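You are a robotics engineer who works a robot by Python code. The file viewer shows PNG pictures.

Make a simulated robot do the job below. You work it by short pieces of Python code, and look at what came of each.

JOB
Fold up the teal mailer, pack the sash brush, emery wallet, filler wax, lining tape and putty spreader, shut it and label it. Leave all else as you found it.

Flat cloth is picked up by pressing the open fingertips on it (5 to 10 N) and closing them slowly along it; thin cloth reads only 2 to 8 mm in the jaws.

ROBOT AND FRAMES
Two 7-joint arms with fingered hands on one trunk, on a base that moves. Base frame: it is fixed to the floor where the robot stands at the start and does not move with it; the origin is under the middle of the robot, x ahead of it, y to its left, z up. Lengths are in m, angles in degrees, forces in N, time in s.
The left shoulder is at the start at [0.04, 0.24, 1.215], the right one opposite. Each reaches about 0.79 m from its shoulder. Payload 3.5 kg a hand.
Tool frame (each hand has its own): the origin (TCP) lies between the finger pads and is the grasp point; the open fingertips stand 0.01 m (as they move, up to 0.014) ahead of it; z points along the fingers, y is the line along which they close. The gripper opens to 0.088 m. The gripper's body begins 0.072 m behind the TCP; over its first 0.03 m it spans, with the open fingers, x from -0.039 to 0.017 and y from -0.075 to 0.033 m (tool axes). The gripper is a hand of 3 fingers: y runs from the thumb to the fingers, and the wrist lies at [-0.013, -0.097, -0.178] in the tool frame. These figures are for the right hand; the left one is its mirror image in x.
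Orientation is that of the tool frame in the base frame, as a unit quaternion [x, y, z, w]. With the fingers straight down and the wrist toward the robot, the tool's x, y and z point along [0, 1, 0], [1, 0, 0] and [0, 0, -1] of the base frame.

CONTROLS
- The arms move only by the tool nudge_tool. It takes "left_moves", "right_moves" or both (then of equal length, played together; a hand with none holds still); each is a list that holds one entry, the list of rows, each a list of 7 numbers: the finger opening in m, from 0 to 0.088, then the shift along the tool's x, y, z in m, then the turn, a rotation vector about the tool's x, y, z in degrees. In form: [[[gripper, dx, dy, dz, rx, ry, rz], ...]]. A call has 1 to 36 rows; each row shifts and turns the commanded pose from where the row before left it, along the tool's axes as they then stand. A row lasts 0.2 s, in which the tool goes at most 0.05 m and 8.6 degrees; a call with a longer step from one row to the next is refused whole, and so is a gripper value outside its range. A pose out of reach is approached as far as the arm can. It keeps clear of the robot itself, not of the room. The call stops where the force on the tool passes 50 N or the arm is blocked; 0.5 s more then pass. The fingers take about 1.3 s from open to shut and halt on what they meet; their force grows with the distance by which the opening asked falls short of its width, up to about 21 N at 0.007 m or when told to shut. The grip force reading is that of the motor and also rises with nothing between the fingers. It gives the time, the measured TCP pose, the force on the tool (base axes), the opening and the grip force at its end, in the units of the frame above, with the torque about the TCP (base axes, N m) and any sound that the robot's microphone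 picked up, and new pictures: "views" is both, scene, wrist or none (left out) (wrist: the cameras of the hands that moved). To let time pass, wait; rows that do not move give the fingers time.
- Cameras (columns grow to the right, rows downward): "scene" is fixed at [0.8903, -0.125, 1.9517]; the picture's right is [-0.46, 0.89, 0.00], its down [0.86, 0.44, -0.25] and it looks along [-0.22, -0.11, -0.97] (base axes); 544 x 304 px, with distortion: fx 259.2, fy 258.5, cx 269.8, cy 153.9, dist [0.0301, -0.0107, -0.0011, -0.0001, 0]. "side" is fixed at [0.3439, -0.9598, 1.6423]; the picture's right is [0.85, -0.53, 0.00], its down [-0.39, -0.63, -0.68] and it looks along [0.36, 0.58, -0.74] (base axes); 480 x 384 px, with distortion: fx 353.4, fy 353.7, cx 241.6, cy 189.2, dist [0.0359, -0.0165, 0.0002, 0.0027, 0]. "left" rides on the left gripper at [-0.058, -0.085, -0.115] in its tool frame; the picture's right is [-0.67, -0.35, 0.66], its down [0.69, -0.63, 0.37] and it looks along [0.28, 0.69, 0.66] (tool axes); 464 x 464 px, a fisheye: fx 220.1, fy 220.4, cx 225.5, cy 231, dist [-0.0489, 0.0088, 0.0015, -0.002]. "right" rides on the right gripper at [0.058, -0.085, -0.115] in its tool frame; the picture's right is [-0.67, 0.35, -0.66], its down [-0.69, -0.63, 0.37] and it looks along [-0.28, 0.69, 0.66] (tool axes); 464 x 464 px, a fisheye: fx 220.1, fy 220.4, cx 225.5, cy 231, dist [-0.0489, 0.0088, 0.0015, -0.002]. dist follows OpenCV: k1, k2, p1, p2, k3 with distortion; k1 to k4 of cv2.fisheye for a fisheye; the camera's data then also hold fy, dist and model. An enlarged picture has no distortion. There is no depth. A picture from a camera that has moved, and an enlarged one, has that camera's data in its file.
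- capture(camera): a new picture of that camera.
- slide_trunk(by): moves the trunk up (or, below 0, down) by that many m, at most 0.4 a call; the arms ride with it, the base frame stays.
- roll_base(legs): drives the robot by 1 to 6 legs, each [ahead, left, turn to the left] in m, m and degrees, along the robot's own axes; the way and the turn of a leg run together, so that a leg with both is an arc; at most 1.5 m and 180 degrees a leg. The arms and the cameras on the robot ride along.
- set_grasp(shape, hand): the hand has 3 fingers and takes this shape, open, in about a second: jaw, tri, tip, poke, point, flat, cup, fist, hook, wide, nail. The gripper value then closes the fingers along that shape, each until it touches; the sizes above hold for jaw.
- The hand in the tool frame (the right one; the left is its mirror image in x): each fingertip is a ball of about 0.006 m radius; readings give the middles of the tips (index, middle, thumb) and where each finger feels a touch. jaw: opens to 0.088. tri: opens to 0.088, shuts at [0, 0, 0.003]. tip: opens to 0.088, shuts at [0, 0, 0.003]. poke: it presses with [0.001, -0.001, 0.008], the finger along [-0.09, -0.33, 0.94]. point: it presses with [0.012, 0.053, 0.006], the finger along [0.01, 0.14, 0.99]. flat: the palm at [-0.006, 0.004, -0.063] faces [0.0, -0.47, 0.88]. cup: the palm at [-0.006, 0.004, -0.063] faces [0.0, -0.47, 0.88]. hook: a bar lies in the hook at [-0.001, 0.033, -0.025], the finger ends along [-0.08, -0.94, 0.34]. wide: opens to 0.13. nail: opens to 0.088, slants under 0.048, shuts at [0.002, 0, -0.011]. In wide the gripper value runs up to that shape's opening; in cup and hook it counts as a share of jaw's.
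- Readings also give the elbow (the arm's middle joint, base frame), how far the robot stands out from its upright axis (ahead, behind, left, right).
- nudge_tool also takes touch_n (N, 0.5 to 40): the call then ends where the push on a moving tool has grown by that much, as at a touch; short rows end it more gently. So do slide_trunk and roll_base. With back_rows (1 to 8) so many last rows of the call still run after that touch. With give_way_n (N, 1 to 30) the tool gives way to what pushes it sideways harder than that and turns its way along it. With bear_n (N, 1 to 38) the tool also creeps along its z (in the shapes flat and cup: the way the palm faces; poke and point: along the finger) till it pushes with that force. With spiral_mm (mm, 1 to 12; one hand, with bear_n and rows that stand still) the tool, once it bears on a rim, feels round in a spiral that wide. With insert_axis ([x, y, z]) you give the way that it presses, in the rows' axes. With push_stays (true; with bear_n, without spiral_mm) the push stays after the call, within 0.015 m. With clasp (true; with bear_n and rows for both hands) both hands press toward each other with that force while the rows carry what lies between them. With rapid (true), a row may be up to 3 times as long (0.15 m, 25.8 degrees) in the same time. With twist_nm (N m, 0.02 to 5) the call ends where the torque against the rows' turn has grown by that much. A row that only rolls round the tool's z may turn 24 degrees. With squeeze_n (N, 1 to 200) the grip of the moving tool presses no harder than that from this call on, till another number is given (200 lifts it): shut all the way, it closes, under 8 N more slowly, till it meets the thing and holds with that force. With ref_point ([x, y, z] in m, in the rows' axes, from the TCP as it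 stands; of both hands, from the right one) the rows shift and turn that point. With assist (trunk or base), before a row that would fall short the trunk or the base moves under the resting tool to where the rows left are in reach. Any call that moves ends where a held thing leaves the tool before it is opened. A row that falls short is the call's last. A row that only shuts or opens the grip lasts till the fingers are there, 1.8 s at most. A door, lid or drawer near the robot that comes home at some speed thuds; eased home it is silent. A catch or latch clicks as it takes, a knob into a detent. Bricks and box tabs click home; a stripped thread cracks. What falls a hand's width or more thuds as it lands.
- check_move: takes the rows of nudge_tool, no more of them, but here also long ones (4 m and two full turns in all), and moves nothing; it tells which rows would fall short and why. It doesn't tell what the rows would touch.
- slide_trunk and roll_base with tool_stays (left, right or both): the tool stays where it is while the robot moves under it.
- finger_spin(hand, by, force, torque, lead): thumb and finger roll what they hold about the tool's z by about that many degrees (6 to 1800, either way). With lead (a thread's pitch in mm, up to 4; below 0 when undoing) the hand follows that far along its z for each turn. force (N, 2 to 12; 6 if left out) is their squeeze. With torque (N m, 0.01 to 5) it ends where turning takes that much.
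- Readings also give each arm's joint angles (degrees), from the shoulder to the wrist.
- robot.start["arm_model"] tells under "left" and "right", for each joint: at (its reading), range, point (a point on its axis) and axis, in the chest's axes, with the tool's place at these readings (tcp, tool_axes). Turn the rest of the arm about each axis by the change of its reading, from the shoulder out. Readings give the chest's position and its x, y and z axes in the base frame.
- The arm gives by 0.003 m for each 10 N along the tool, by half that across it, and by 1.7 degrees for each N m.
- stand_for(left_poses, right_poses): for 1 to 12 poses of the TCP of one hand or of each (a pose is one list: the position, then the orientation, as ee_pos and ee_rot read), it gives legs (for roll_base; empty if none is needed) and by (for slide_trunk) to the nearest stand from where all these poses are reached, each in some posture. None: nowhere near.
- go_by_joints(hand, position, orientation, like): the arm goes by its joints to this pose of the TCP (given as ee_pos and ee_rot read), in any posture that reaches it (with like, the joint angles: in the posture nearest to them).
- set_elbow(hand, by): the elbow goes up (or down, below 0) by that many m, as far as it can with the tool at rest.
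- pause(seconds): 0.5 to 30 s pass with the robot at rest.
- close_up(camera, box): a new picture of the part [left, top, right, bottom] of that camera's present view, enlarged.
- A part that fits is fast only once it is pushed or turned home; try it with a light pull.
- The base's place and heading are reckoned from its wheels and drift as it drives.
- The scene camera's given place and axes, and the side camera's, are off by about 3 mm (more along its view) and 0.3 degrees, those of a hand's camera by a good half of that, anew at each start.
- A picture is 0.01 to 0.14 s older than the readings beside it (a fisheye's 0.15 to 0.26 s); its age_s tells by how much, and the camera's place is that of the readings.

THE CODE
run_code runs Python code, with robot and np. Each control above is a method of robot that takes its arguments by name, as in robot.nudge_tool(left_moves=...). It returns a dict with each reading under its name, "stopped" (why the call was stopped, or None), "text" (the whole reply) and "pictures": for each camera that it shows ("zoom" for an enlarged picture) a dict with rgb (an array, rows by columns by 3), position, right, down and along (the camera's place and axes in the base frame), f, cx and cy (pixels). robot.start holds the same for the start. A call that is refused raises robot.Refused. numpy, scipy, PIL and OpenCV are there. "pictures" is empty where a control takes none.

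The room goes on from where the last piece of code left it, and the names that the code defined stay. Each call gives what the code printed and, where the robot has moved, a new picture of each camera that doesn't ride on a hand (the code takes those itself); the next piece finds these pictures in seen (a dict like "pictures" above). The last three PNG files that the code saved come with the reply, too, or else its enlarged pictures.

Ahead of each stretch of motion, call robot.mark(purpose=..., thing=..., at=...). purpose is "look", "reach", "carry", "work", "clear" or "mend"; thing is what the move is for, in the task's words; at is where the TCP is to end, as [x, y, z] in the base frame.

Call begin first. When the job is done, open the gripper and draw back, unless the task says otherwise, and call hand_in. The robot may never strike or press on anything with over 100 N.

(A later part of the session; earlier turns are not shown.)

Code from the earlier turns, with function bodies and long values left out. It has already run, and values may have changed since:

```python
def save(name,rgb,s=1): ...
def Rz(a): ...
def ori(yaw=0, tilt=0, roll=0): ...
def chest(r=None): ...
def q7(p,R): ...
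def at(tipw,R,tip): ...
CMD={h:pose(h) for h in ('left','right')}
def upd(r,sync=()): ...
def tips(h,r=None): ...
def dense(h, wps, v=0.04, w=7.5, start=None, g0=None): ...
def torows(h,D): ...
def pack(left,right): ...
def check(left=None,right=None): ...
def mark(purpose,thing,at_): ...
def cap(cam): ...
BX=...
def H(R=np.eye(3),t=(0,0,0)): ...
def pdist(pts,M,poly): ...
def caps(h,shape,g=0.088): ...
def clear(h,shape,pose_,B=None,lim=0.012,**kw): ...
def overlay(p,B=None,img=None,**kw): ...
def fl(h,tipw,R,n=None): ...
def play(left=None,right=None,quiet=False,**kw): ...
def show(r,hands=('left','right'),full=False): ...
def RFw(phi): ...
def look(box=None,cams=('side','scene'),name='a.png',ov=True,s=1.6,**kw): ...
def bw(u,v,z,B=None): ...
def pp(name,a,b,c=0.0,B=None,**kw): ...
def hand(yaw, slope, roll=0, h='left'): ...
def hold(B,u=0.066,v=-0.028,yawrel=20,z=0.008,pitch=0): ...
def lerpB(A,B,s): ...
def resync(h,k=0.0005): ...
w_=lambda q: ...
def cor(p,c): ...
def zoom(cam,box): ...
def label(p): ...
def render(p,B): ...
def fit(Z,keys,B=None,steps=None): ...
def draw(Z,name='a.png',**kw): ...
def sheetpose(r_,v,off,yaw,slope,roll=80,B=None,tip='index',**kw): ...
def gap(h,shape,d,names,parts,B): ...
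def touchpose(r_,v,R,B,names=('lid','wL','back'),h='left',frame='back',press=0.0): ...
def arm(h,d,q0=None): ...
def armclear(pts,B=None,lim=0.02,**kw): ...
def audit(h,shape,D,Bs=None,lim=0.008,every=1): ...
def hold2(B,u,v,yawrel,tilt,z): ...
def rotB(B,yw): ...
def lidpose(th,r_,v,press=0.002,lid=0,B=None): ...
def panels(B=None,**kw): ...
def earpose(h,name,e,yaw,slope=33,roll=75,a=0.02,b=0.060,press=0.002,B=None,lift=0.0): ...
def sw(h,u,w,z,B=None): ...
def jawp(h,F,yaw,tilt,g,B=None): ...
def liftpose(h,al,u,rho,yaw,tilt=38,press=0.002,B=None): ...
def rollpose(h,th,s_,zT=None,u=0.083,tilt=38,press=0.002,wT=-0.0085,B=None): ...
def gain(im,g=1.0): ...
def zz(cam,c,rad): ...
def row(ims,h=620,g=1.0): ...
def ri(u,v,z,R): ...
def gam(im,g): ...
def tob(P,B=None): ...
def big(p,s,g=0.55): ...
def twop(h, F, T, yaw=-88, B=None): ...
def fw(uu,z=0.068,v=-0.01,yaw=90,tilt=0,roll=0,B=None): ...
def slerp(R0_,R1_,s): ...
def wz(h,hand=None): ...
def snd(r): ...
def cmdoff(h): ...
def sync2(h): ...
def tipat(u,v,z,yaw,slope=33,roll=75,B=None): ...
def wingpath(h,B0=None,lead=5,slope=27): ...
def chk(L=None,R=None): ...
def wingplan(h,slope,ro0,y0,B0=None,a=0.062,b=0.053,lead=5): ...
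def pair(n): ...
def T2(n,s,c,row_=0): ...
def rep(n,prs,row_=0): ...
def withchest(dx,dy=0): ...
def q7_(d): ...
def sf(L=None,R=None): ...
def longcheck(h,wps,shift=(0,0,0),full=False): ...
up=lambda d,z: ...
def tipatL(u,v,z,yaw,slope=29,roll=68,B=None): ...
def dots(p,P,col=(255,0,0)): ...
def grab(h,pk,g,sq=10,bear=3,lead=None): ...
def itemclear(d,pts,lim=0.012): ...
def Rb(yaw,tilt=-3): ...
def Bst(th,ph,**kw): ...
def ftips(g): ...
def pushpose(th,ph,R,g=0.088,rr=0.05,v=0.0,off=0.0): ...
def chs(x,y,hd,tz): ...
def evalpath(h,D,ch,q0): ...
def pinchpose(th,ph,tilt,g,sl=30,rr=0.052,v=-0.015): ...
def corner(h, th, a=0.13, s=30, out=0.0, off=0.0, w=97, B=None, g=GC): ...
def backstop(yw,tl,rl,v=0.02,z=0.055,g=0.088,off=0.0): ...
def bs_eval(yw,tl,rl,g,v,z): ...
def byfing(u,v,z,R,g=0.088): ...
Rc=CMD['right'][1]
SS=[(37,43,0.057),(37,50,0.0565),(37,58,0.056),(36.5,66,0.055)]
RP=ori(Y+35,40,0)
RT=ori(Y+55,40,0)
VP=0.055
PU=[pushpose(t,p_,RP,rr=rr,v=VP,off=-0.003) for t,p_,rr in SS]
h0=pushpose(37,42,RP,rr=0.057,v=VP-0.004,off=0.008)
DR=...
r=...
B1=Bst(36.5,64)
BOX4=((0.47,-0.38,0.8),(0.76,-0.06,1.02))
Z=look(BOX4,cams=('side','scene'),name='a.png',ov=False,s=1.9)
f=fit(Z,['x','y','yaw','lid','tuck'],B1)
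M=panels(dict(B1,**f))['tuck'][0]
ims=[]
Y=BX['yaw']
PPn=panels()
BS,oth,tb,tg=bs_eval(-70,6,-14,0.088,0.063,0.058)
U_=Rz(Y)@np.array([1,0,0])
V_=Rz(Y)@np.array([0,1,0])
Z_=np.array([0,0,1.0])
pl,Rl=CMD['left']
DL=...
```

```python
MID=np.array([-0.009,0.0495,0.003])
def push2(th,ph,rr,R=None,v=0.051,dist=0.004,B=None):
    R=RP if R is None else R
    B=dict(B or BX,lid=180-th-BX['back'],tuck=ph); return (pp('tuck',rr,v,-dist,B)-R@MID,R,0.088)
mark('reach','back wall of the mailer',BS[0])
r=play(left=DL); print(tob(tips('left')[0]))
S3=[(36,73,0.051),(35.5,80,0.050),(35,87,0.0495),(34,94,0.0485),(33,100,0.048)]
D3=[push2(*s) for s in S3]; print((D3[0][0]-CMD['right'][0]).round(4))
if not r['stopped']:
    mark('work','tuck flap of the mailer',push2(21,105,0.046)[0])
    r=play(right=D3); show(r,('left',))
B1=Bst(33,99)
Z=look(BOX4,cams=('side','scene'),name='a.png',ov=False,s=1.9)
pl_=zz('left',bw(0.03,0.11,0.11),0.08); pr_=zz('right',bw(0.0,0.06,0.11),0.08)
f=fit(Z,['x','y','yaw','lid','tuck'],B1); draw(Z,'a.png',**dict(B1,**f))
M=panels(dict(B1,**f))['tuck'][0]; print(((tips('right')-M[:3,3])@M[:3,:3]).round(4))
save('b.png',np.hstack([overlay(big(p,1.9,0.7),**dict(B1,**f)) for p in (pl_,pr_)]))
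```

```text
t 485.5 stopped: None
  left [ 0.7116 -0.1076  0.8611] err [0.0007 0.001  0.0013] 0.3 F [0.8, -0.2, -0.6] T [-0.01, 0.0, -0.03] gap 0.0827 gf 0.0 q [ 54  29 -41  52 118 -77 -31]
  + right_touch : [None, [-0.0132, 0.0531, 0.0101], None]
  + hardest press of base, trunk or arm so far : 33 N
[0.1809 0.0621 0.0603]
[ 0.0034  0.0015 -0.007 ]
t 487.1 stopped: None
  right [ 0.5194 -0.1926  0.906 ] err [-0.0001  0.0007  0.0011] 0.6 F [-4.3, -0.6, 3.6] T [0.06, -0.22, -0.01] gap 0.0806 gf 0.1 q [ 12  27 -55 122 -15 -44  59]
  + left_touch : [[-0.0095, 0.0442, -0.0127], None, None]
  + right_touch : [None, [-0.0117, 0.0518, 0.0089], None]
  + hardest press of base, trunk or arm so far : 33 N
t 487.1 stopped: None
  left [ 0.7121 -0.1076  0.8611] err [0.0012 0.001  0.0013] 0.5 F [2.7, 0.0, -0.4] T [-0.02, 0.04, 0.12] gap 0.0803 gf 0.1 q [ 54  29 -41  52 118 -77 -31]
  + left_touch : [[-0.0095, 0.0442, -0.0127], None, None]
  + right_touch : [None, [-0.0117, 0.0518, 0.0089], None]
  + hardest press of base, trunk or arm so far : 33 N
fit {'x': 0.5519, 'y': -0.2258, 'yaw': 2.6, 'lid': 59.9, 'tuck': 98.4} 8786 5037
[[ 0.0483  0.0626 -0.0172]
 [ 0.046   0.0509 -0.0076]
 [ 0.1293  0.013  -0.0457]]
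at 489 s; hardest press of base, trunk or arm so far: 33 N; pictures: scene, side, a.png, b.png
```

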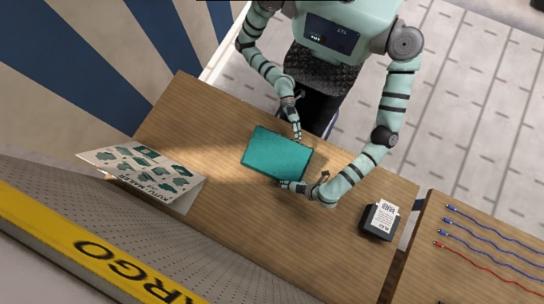

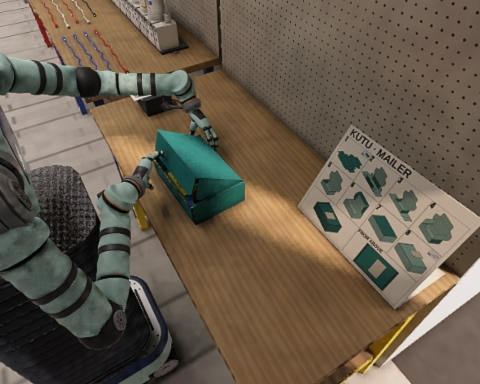

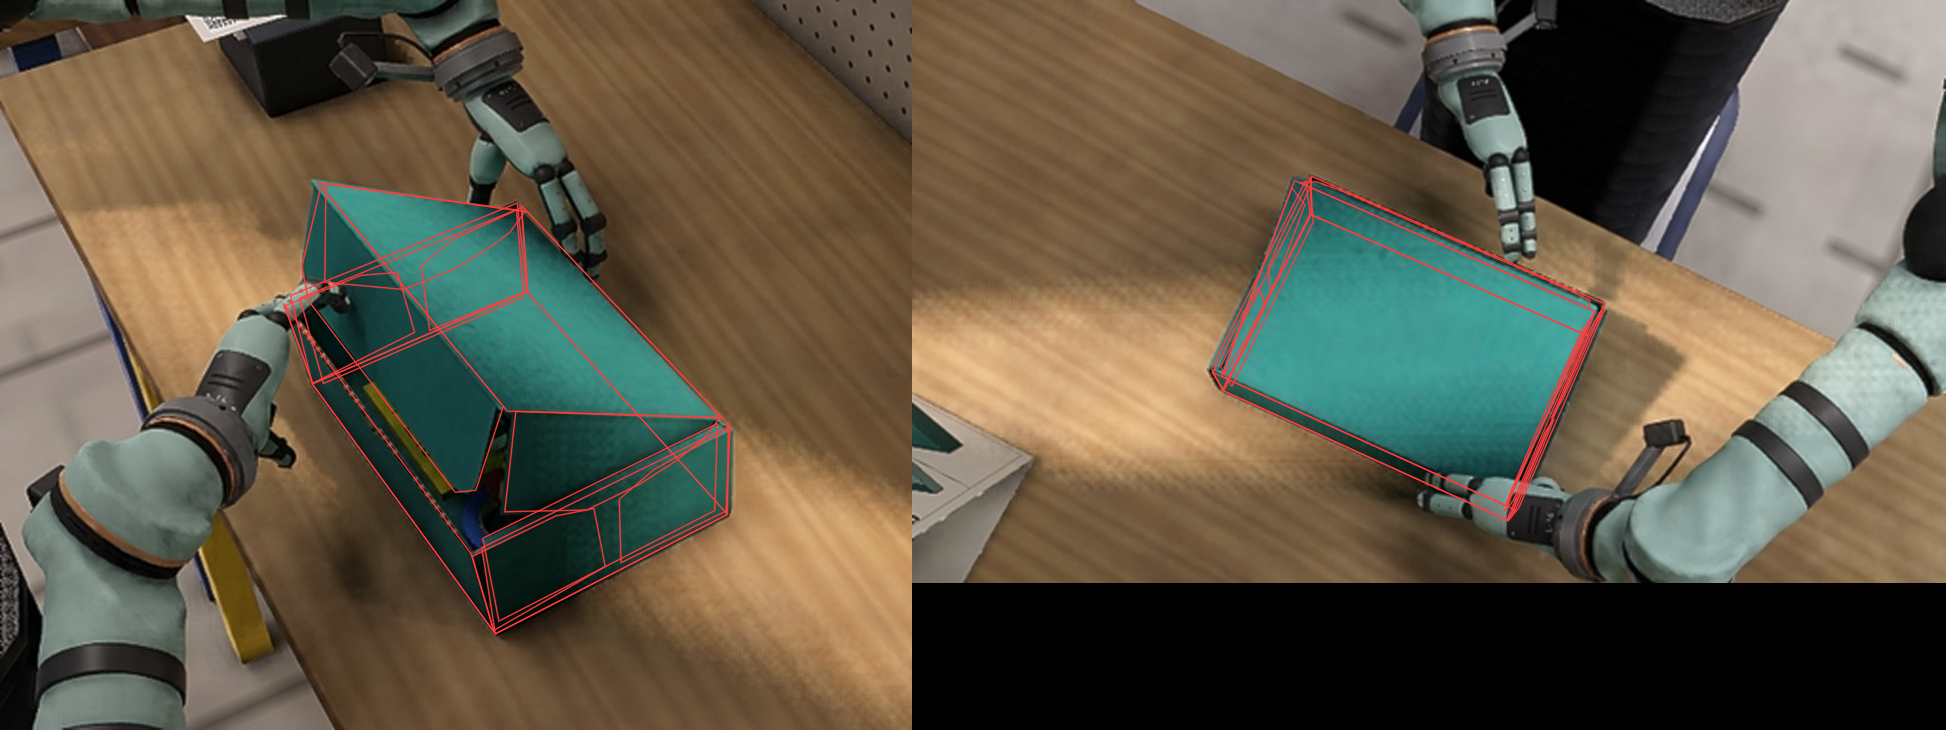

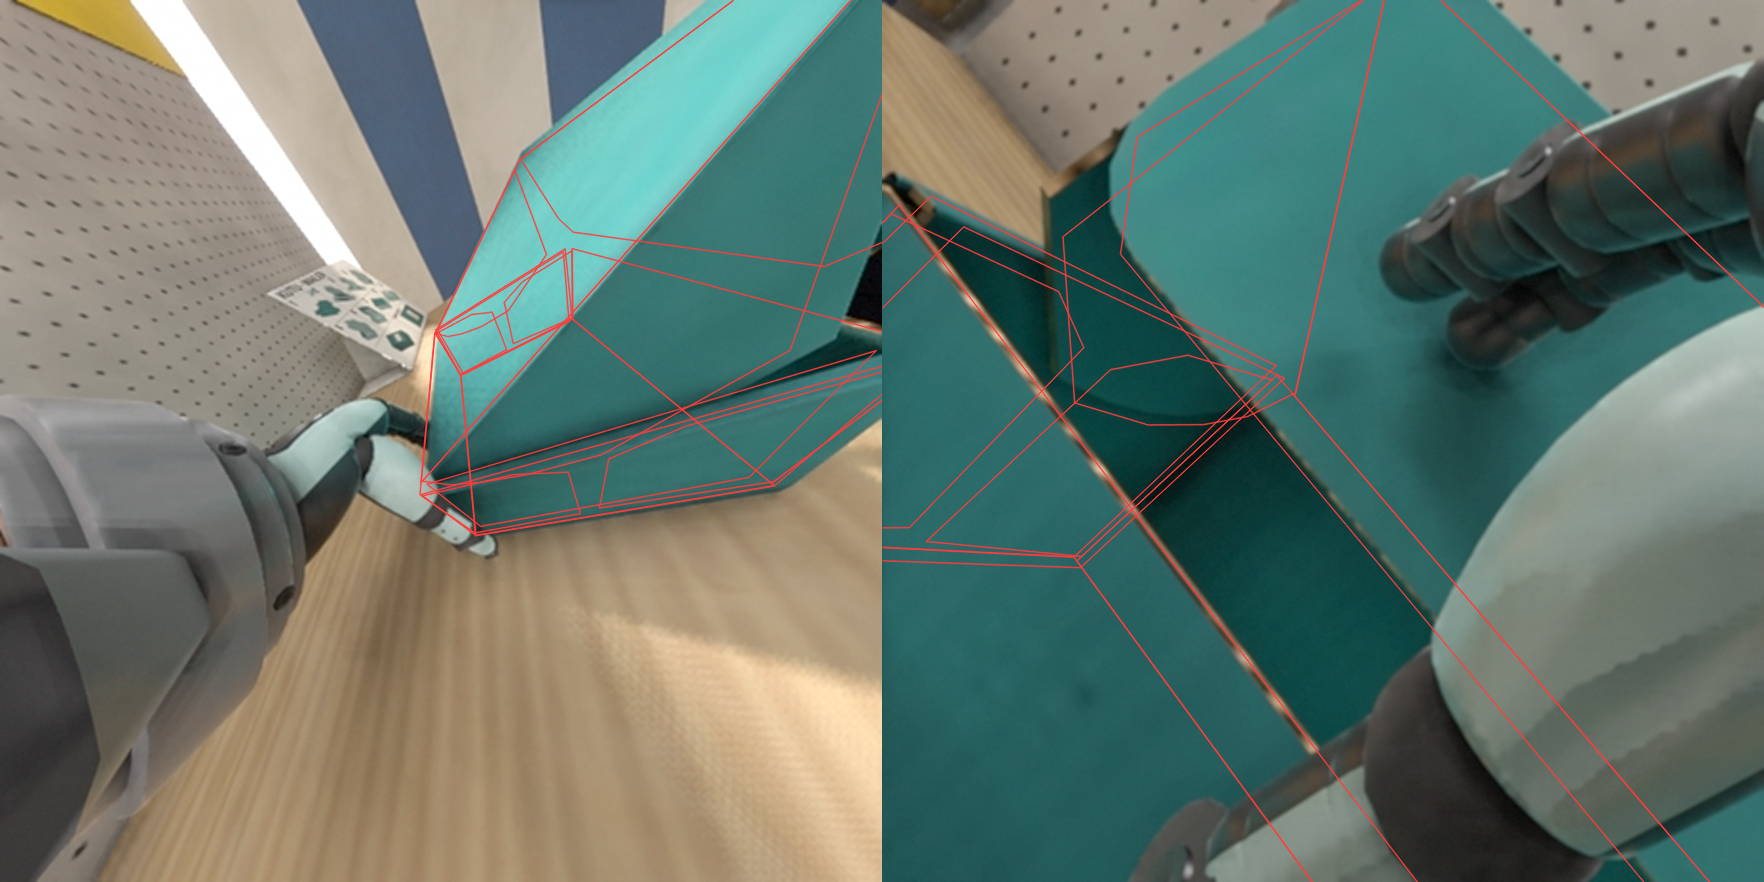

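```python
BX.update(f); Y=BX['yaw']
ref=push2(31.7,97.5,0.046)[0]; p0=CMD['right'][0].copy()
S4=[(30,100.5,0.0455),(28,103,0.045),(26,103.5,0.045),(24,103,0.0445),(22,102,0.0445),(20,101,0.0445)]
D4=[(p0+push2(*s)[0]-ref,RP,0.088) for s in S4]
audit('right','jaw',D4,[Bst(s[0],s[1]) for s in S4],lim=0.012,every=5)
r=play(right=D4); show(r,('left',))
B1=Bst(20,101)
Z=look(BOX4,cams=('side','scene'),name='a.png',ov=False,s=1.9)
pl_=zz('left',bw(0.03,0.11,0.10),0.08); pr_=zz('right',bw(0.0,0.07,0.09),0.07)
save('b.png',np.hstack([big(p,1.9,0.7)['rgb'] for p in (pl_,pr_)]))
f=fit(Z,['x','y','yaw','lid','tuck'],B1)
```

```text
0 ['index-tuck 8', 'middle-tuck -1'] [] [ 12  26 -55 121 -16 -43  60] 0.0 elb [ 0.25 -0.57  0.94]
5 ['index-front 11', 'index-tuck 8', 'middle-tuck -1'] [] [  9  25 -55 116 -23 -37  61] 0.0 elb [ 0.24 -0.57  0.94]
t 492.4 stopped: None
  right [ 0.5167 -0.1919  0.8705] err [ 0.0006  0.0015 -0.0004] 0.5 F [-0.6, 0.2, -0.5] T [0.0, -0.04, 0.0] gap 0.0806 gf 0.0 q [  9  25 -55 116 -23 -37  61]
  + left_touch : [[-0.0102, 0.0373, 0.0063], None, None]
  + hardest press of base, trunk or arm so far : 33 N
t 492.4 stopped: None
  left [ 0.7116 -0.1075  0.8609] err [0.0007 0.0011 0.0011] 0.3 F [0.4, 0.3, 0.4] T [0.0, 0.04, 0.02] gap 0.0802 gf 0.0 q [ 54  29 -41  52 118 -77 -31]
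  + left_touch : [[-0.0102, 0.0373, 0.0063], None, None]
  + hardest press of base, trunk or arm so far : 33 N
fit {'x': 0.548, 'y': -0.2272, 'yaw': 4.8, 'lid': 35.2, 'tuck': 59.8} 56021 20063
at 494 s; hardest press of base, trunk or arm so far: 33 N; pictures: scene, side, a.png, b.png
```

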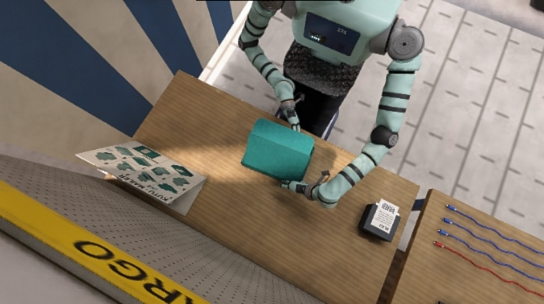

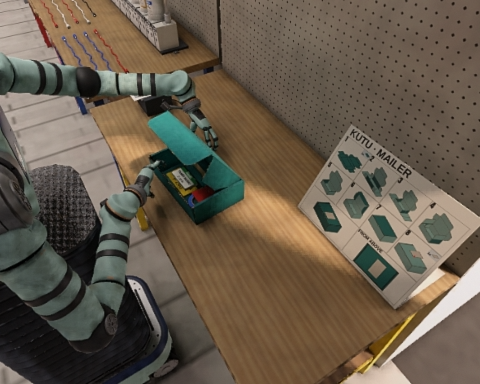

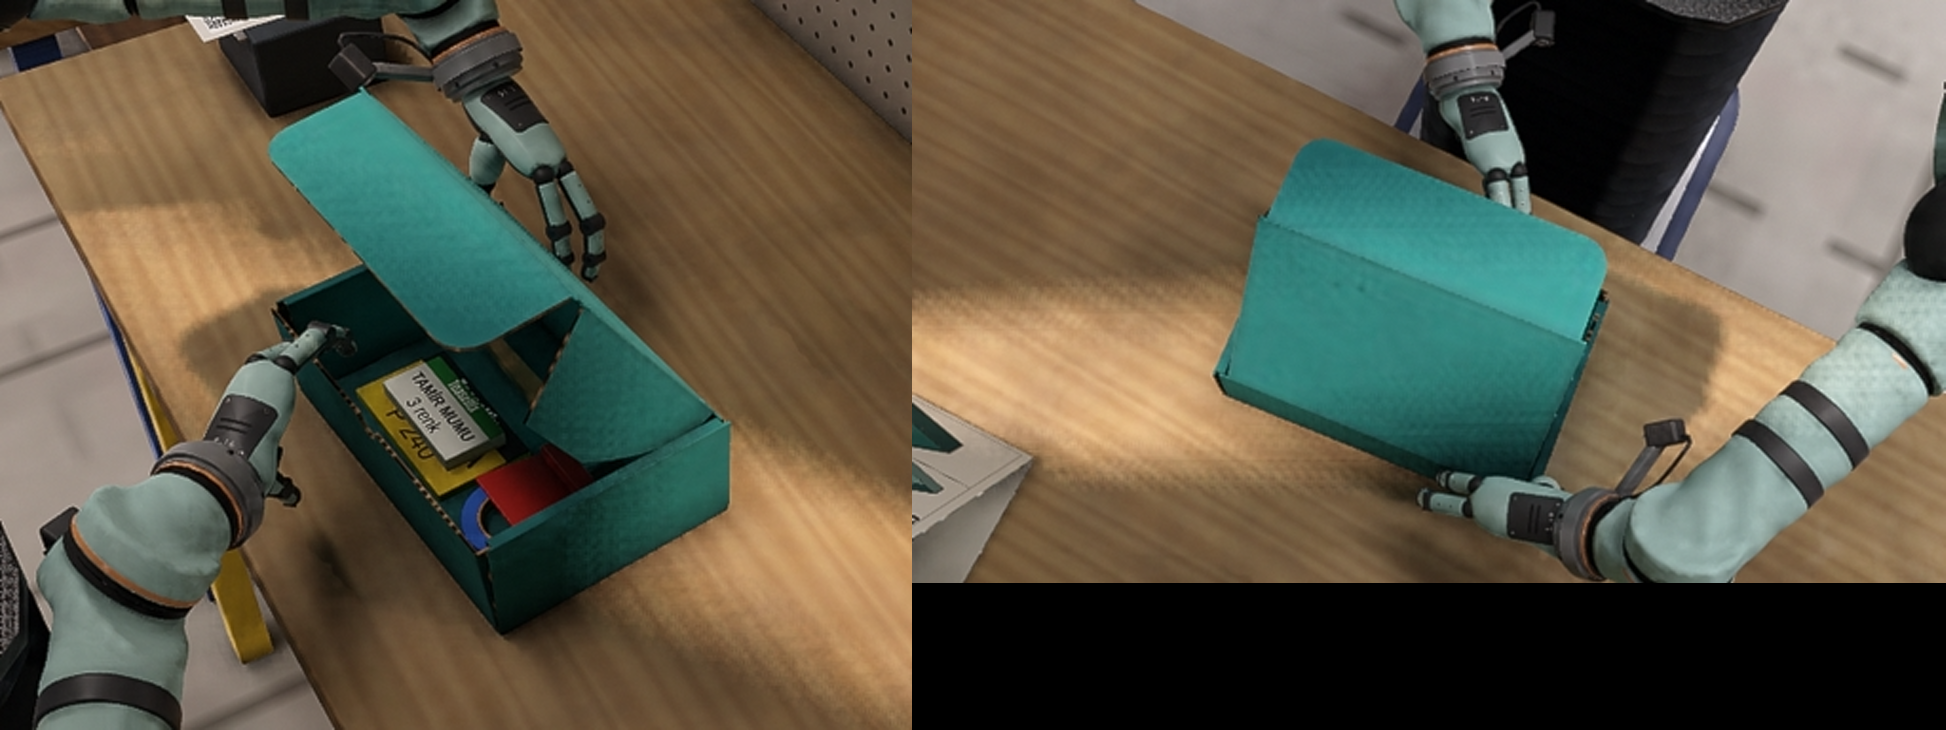

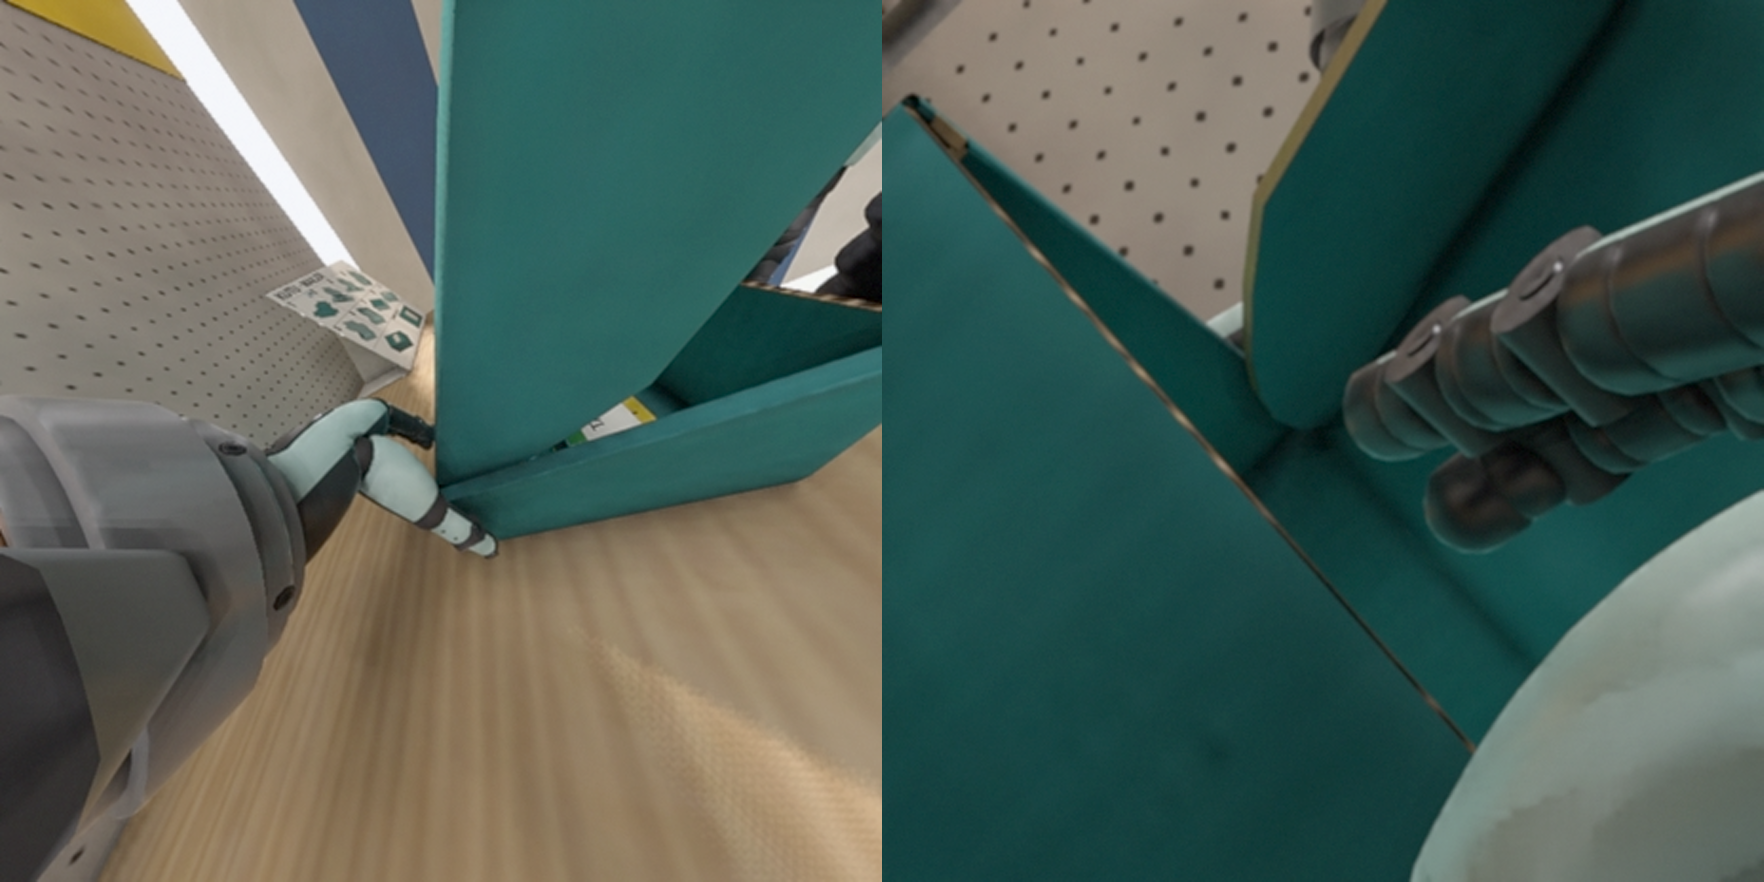

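```python
B1=dict(BX,**f); 
ims=[]
for cam,c_,rad in (('left',bw(0.13,0.125,0.09,B1),0.04),('side',bw(0.13,-0.125,0.09,B1),0.04)):
    p=zz(cam,c_,rad); ims.append(big(p,1.3,0.55)['rgb'])
h=max(i.shape[0] for i in ims); save('b.png',np.hstack([np.pad(i,((0,h-i.shape[0]),(0,0),(0,0))) for i in ims]))
Z=look(((0.5,-0.38,0.8),(0.76,-0.06,1.05)),cams=('side','scene'),name='a.png',ov=False,s=1.9)
f=fit(Z,['x','y','yaw','lid','tuck'],B1); draw(Z,'a.png',**dict(B1,**f))
```

```text
fit {'x': 0.548, 'y': -0.2272, 'yaw': 4.9, 'lid': 35.0, 'tuck': 58.7} 15583 15435
at 497 s; hardest press of base, trunk or arm so far: 33 N; pictures: b.png, a.png
```

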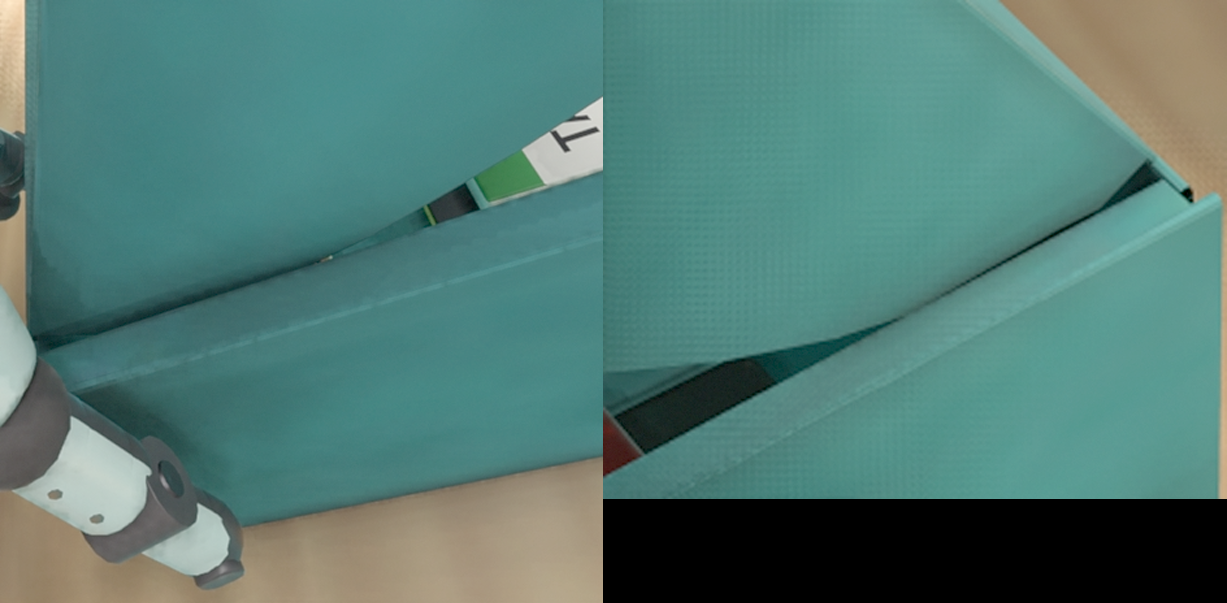

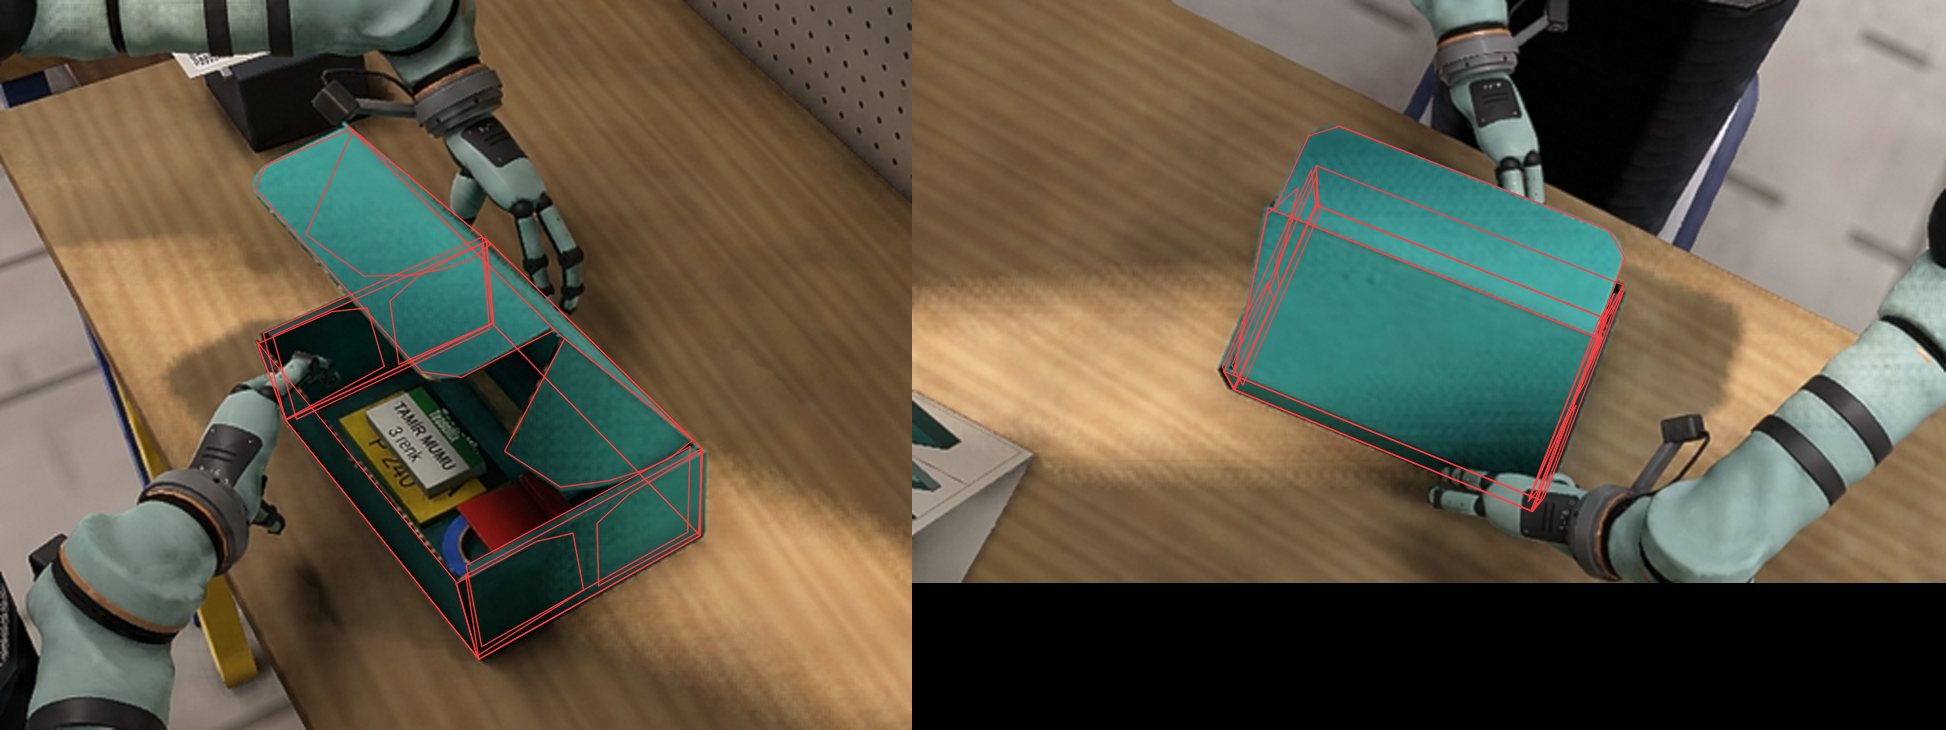

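```python
BX.update(f); Y=BX['yaw']; TH=180-BX['back']-BX['lid']
def span(th,ph,rr=0.042,af=0.119,v=0.05,dt=0.005,df=0.005,B=None,tilt=None,g=None):
    B=dict(B or BX,lid=180-th-BX['back'],tuck=ph); yaw=B['yaw']
    T=pp('tuck',rr,v,-dt,B); F=pp('lid',af,v,-df,B); d=Rz(yaw).T@(F-T)
    t=np.degrees(np.arctan2(d[2],d[0])) if tilt is None else tilt; g=np.linalg.norm(d)-0.0125 if g is None else g
    R=ori(yaw,t); return (T-R@np.array([0,-g/2-0.0065,0.003]),R,float(g))
SA=[(TH,58,0.046),(53,62,0.046),(49,66,0.0455),(45,70,0.045),(41,75,0.0445)]
SB=[(37,81,0.044),(35,88,0.043),(33,95,0.042),(31,100,0.041),(29,103,0.040)]
SC=[(26,103,0.04),(23,102,0.04),(20,100,0.04),(17,98,0.04)]
DA=[span(t,p_,rr,tilt=-2,g=0.064) for t,p_,rr in SA]; DB=[span(t,p_,rr) for t,p_,rr in SB]; DC=[span(t,p_,rr) for t,p_,rr in SC]
for d in DB+DC: print(tob(d[0]).round(3),round(d[2],4),round(np.degrees(np.arcsin(d[1][2,1])),1))
hv=span(TH,58,0.046,tilt=-2,g=0.064,dt=0.016)
D0=dense('right',[(bw(-0.048,0.036,0.10),ori(Y+30,33),0.08),(bw(-0.058,0.045,0.17),ori(Y+18,18),0.07),(bw(-0.045,0.05,0.238),ori(Y+8,6),0.064),(bw(0.02,0.05,0.248),ori(Y,0),0.064),hv],v=0.04)
audit('right','jaw',D0+DA+DB+DC,[BX]*len(D0)+[Bst(s[0],s[1]) for s in SA+SB+SC],lim=0.012)
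print(chk(None,D0+DA+DB+DC))
```

```text
[0.044 0.05  0.159] 0.0656 0.6
[0.044 0.05  0.152] 0.0615 5.2
[0.044 0.05  0.147] 0.0573 9.7
[0.043 0.05  0.142] 0.054 13.1
[0.042 0.05  0.137] 0.0518 15.5
[0.039 0.05  0.13 ] 0.0518 18.5
[0.037 0.05  0.123] 0.0524 21.1
[0.034 0.05  0.116] 0.0535 23.3
[0.032 0.05  0.108] 0.0545 25.5
0 [] [] [ 10  25 -56 122 -14 -47  59] 0.0 elb [ 0.24 -0.57  0.94]
1 [] [] [ 10  24 -56 127  -7 -58  57] 0.0 elb [ 0.24 -0.56  0.94]
2 [] [] [ 10  17 -54 131   2 -75  55] 0.0 elb [ 0.24 -0.53  0.93]
3 [] [] [  9   8 -51 133   8 -91  54] 0.0 elb [ 0.23 -0.48  0.92]
4 [] [] [   8   -3  -49  134   10 -106   53] 0.0 elb [ 0.23 -0.42  0.92]
5 [] [] [   8  -13  -46  132   11 -117   52] 0.0 elb [ 0.23 -0.37  0.93]
6 ['middle-tuck 10'] [] [  12  -21  -44  130   14 -129   56] 0.0 elb [ 0.24 -0.34  0.95]
7 [] [] [  24  -21  -40  128   34 -153   80] 0.0 elb [ 0.29 -0.33  0.96]
8 [] [] [  32  -21  -33  120   43 -159   89] 0.0 elb [ 0.32 -0.33  0.98]
9 [] [] [  40  -21  -27  112   47 -161   95] 0.0 elb [ 0.35 -0.32  1.  ]
10 ['middle-lid 11', 'middle-tuck 11'] [] [  45  -17  -25  106   49 -155   94] 0.0 elb [ 0.38 -0.34  1.01]
11 ['thumb-tuck 11'] [] [  49  -13  -24  100   50 -148   92] 0.0 elb [ 0.4  -0.35  1.02]
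12 ['thumb-tuck -1'] [] [  48  -11  -25  100   49 -145   92] 0.0 elb [ 0.4  -0.36  1.02]
13 ['thumb-tuck -1'] [] [  46  -11  -28  101   49 -145   92] 0.0 elb [ 0.39 -0.36  1.01]
14 ['index-lid 10', 'middle-lid 9', 'thumb-tuck -1'] [] [  44   -9  -30  103   48 -143   92] 0.0 elb [ 0.39 -0.37  1.  ]
15 ['index-lid 5', 'middle-lid 5', 'thumb-tuck -1'] [] [  42   -8  -32  104   47 -141   93] 0.0 elb [ 0.38 -0.38  0.99]
16 ['index-lid 0', 'middle-lid -1', 'thumb-tuck -1'] [] [  40   -6  -35  104   46 -138   93] 0.0 elb [ 0.38 -0.39  0.99]
17 ['index-lid -1', 'middle-lid -2', 'thumb-tuck -1'] [] [  39   -3  -39  105   42 -133   93] 0.0 elb [ 0.38 -0.41  0.98]
18 ['index-lid -1', 'middle-lid -2', 'thumb-tuck -2'] [] [  39    0  -44  107   37 -127   94] 0.0 elb [ 0.38 -0.42  0.98]
19 ['index-lid -1', 'middle-lid -2', 'thumb-tuck -2'] [] [  38    3  -48  109   32 -122   95] 0.0 elb [ 0.38 -0.44  0.98]
20 ['index-lid -1', 'middle-lid -2', 'thumb-tuck -2'] [] [  38    6  -52  110   28 -119   97] 0.0 elb [ 0.38 -0.45  0.98]
21 ['index-lid -1', 'middle-lid -2', 'thumb-tuck -2'] [] [  38    7  -54  110   25 -117   98] 0.0 elb [ 0.38 -0.45  0.98]
22 ['index-lid -1', 'middle-lid -2', 'thumb-tuck -2'] [] [  38    9  -57  110   21 -114  100] 0.0 elb [ 0.38 -0.46  0.97]
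23 ['index-lid -1', 'middle-lid -2', 'thumb-tuck -2'] [] [  38   10  -60  110   17 -112  102] 0.0 elb [ 0.38 -0.47  0.97]
24 ['index-lid -1', 'middle-lid -2', 'thumb-tuck -2'] [] [  37   11  -63  110   13 -110  104] 0.0 elb [ 0.37 -0.48  0.97]
25 ['index-lid -1', 'middle-lid -2', 'thumb-front 9', 'thumb-tuck -2'] [] [  37   12  -66  109   10 -109  106] 0.0 elb [ 0.37 -0.48  0.97]
every row is in reach
at 499 s; hardest press of base, trunk or arm so far: 33 N; pictures: scene, side
```

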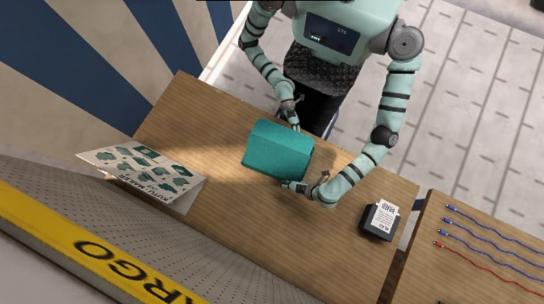

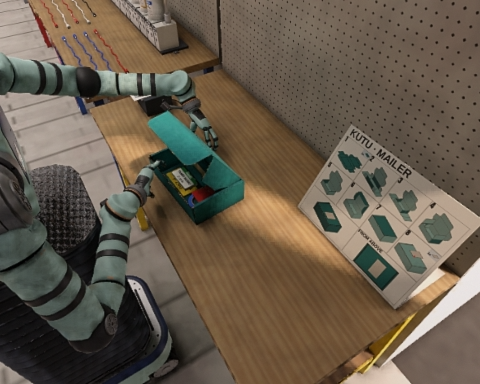

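```python
GS=0.054
def span2(th,ph,rr,v=0.05,dt=0.005,df=0.005,B=None,tmin=-8):
    B=dict(B or BX,lid=180-th-BX['back'],tuck=ph); yaw=B['yaw']; M=panels(B)['lid'][0]
    T=pp('tuck',rr,v,-dt,B); cT=(T-M[:3,3])@M[:3,2]
    t=max(tmin,np.degrees(np.arcsin((cT+df)/(GS+0.0125)))-th); R=ori(yaw,t)
    return (T-R@np.array([0,-GS/2-0.0065,0.003]),R,GS)
SA=[(TH,58,0.046),(53,61,0.046),(49,65,0.0455),(45,70,0.045),(41,75,0.0445)]
DA=[span2(*s) for s in SA]; DB=[span2(*s) for s in SB]; hv=span2(TH,58,0.046,dt=0.016,df=0.02)
print([round(np.degrees(np.arcsin(d[1][2,1])),1) for d in [hv]+DA+DB])
D0=dense('right',[(bw(-0.048,0.036,0.10),ori(Y+32,33),0.08),(bw(-0.056,0.045,0.17),ori(Y+26,18),0.065),(bw(-0.042,0.05,0.238),ori(Y+18,5),GS),(bw(0.02,0.05,0.25),ori(Y+8,-3),GS),hv],v=0.04)
bad=[(i,clear('right','jaw',d,lim=0.007)) for i,d in enumerate(D0)]; bad=[b for b in bad if b[1]]; print(bad)
ok=chk(None,D0+DA+DB); print(ok)
if ok.startswith('every') and not bad:
    mark('mend','tuck flap and lid of the mailer',hv[0])
    r=play(right=D0,quiet=True); print(r['stopped'])
    if not r['stopped']:
        mark('work','tuck flap and lid of the mailer',span2(17,98,0.04)[0])
        r=play(right=DA+DB,squeeze_n=20); show(r,('left',))
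    Z=look(BOX4,cams=('side','scene'),name='a.png',ov=False,s=1.9)
    pl_=zz('left',bw(0.03,0.11,0.11),0.08); pr_=zz('right',bw(0.0,0.06,0.11),0.08)
    B1=Bst(29,103); f=fit(Z,['x','y','yaw','lid','tuck'],B1); draw(Z,'a.png',**dict(B1,**f))
    save('b.png',np.hstack([overlay(big(p,1.9,0.7),**dict(B1,**f)) for p in (pl_,pr_)]))
    M=panels(dict(B1,**f))['tuck'][0]; print(((tips('right')-M[:3,3])@M[:3,:3]).round(4)); M=panels(dict(B1,**f))['lid'][0]; print(((tips('right')-M[:3,3])@M[:3,:3]).round(4))
```

```text
[np.float64(-7.1), np.float64(-8.0), np.float64(-8.0), np.float64(-7.4), np.float64(-1.7), np.float64(3.6), np.float64(8.8), np.float64(11.0), np.float64(12.3), np.float64(13.1), np.float64(13.7)]
[]
every row is in reach
None
t 507.7 stopped: None
  right [ 0.5866 -0.1729  0.9401] err [-0.0004  0.0008 -0.0006] 0.5 F [-1.7, -0.7, 3.6] T [0.01, -0.03, 0.01] gap 0.0542 gf 1.1 q [  57   17  -69  110   46 -121  123]
  + left_touch : [[-0.0113, 0.0435, -0.0136], None, None]
  + right_touch : [[0.0054, 0.0287, 0.007], [-0.0092, 0.0309, 0.0086], [0.0, -0.0327, 0.0048]]
  + hardest press of base, trunk or arm so far : 33 N
t 507.7 stopped: None
  left [ 0.7115 -0.1065  0.86  ] err [0.0006 0.0021 0.0002] 0.4 F [1.8, 1.5, -0.6] T [-0.03, 0.01, 0.09] gap 0.0832 gf 0.0 q [ 54  30 -41  52 118 -77 -31]
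  + left_touch : [[-0.0113, 0.0435, -0.0136], None, None]
  + right_touch : [[0.0054, 0.0287, 0.007], [-0.0092, 0.0309, 0.0086], [0.0, -0.0327, 0.0048]]
  + hardest press of base, trunk or arm so far : 33 N
fit {'x': 0.5515, 'y': -0.2279, 'yaw': 4.5, 'lid': 64.2, 'tuck': 93.4} 5880 3551
[[-0.0023  0.0579  0.0486]
 [-0.0022  0.0435  0.0496]
 [ 0.0396  0.0522 -0.0062]]
[[ 0.1206  0.0579 -0.0052]
 [ 0.1197  0.0435 -0.0051]
 [ 0.1729  0.0522  0.0399]]
at 508 s; hardest press of base, trunk or arm so far: 33 N; pictures: scene, side, a.png, b.png
```

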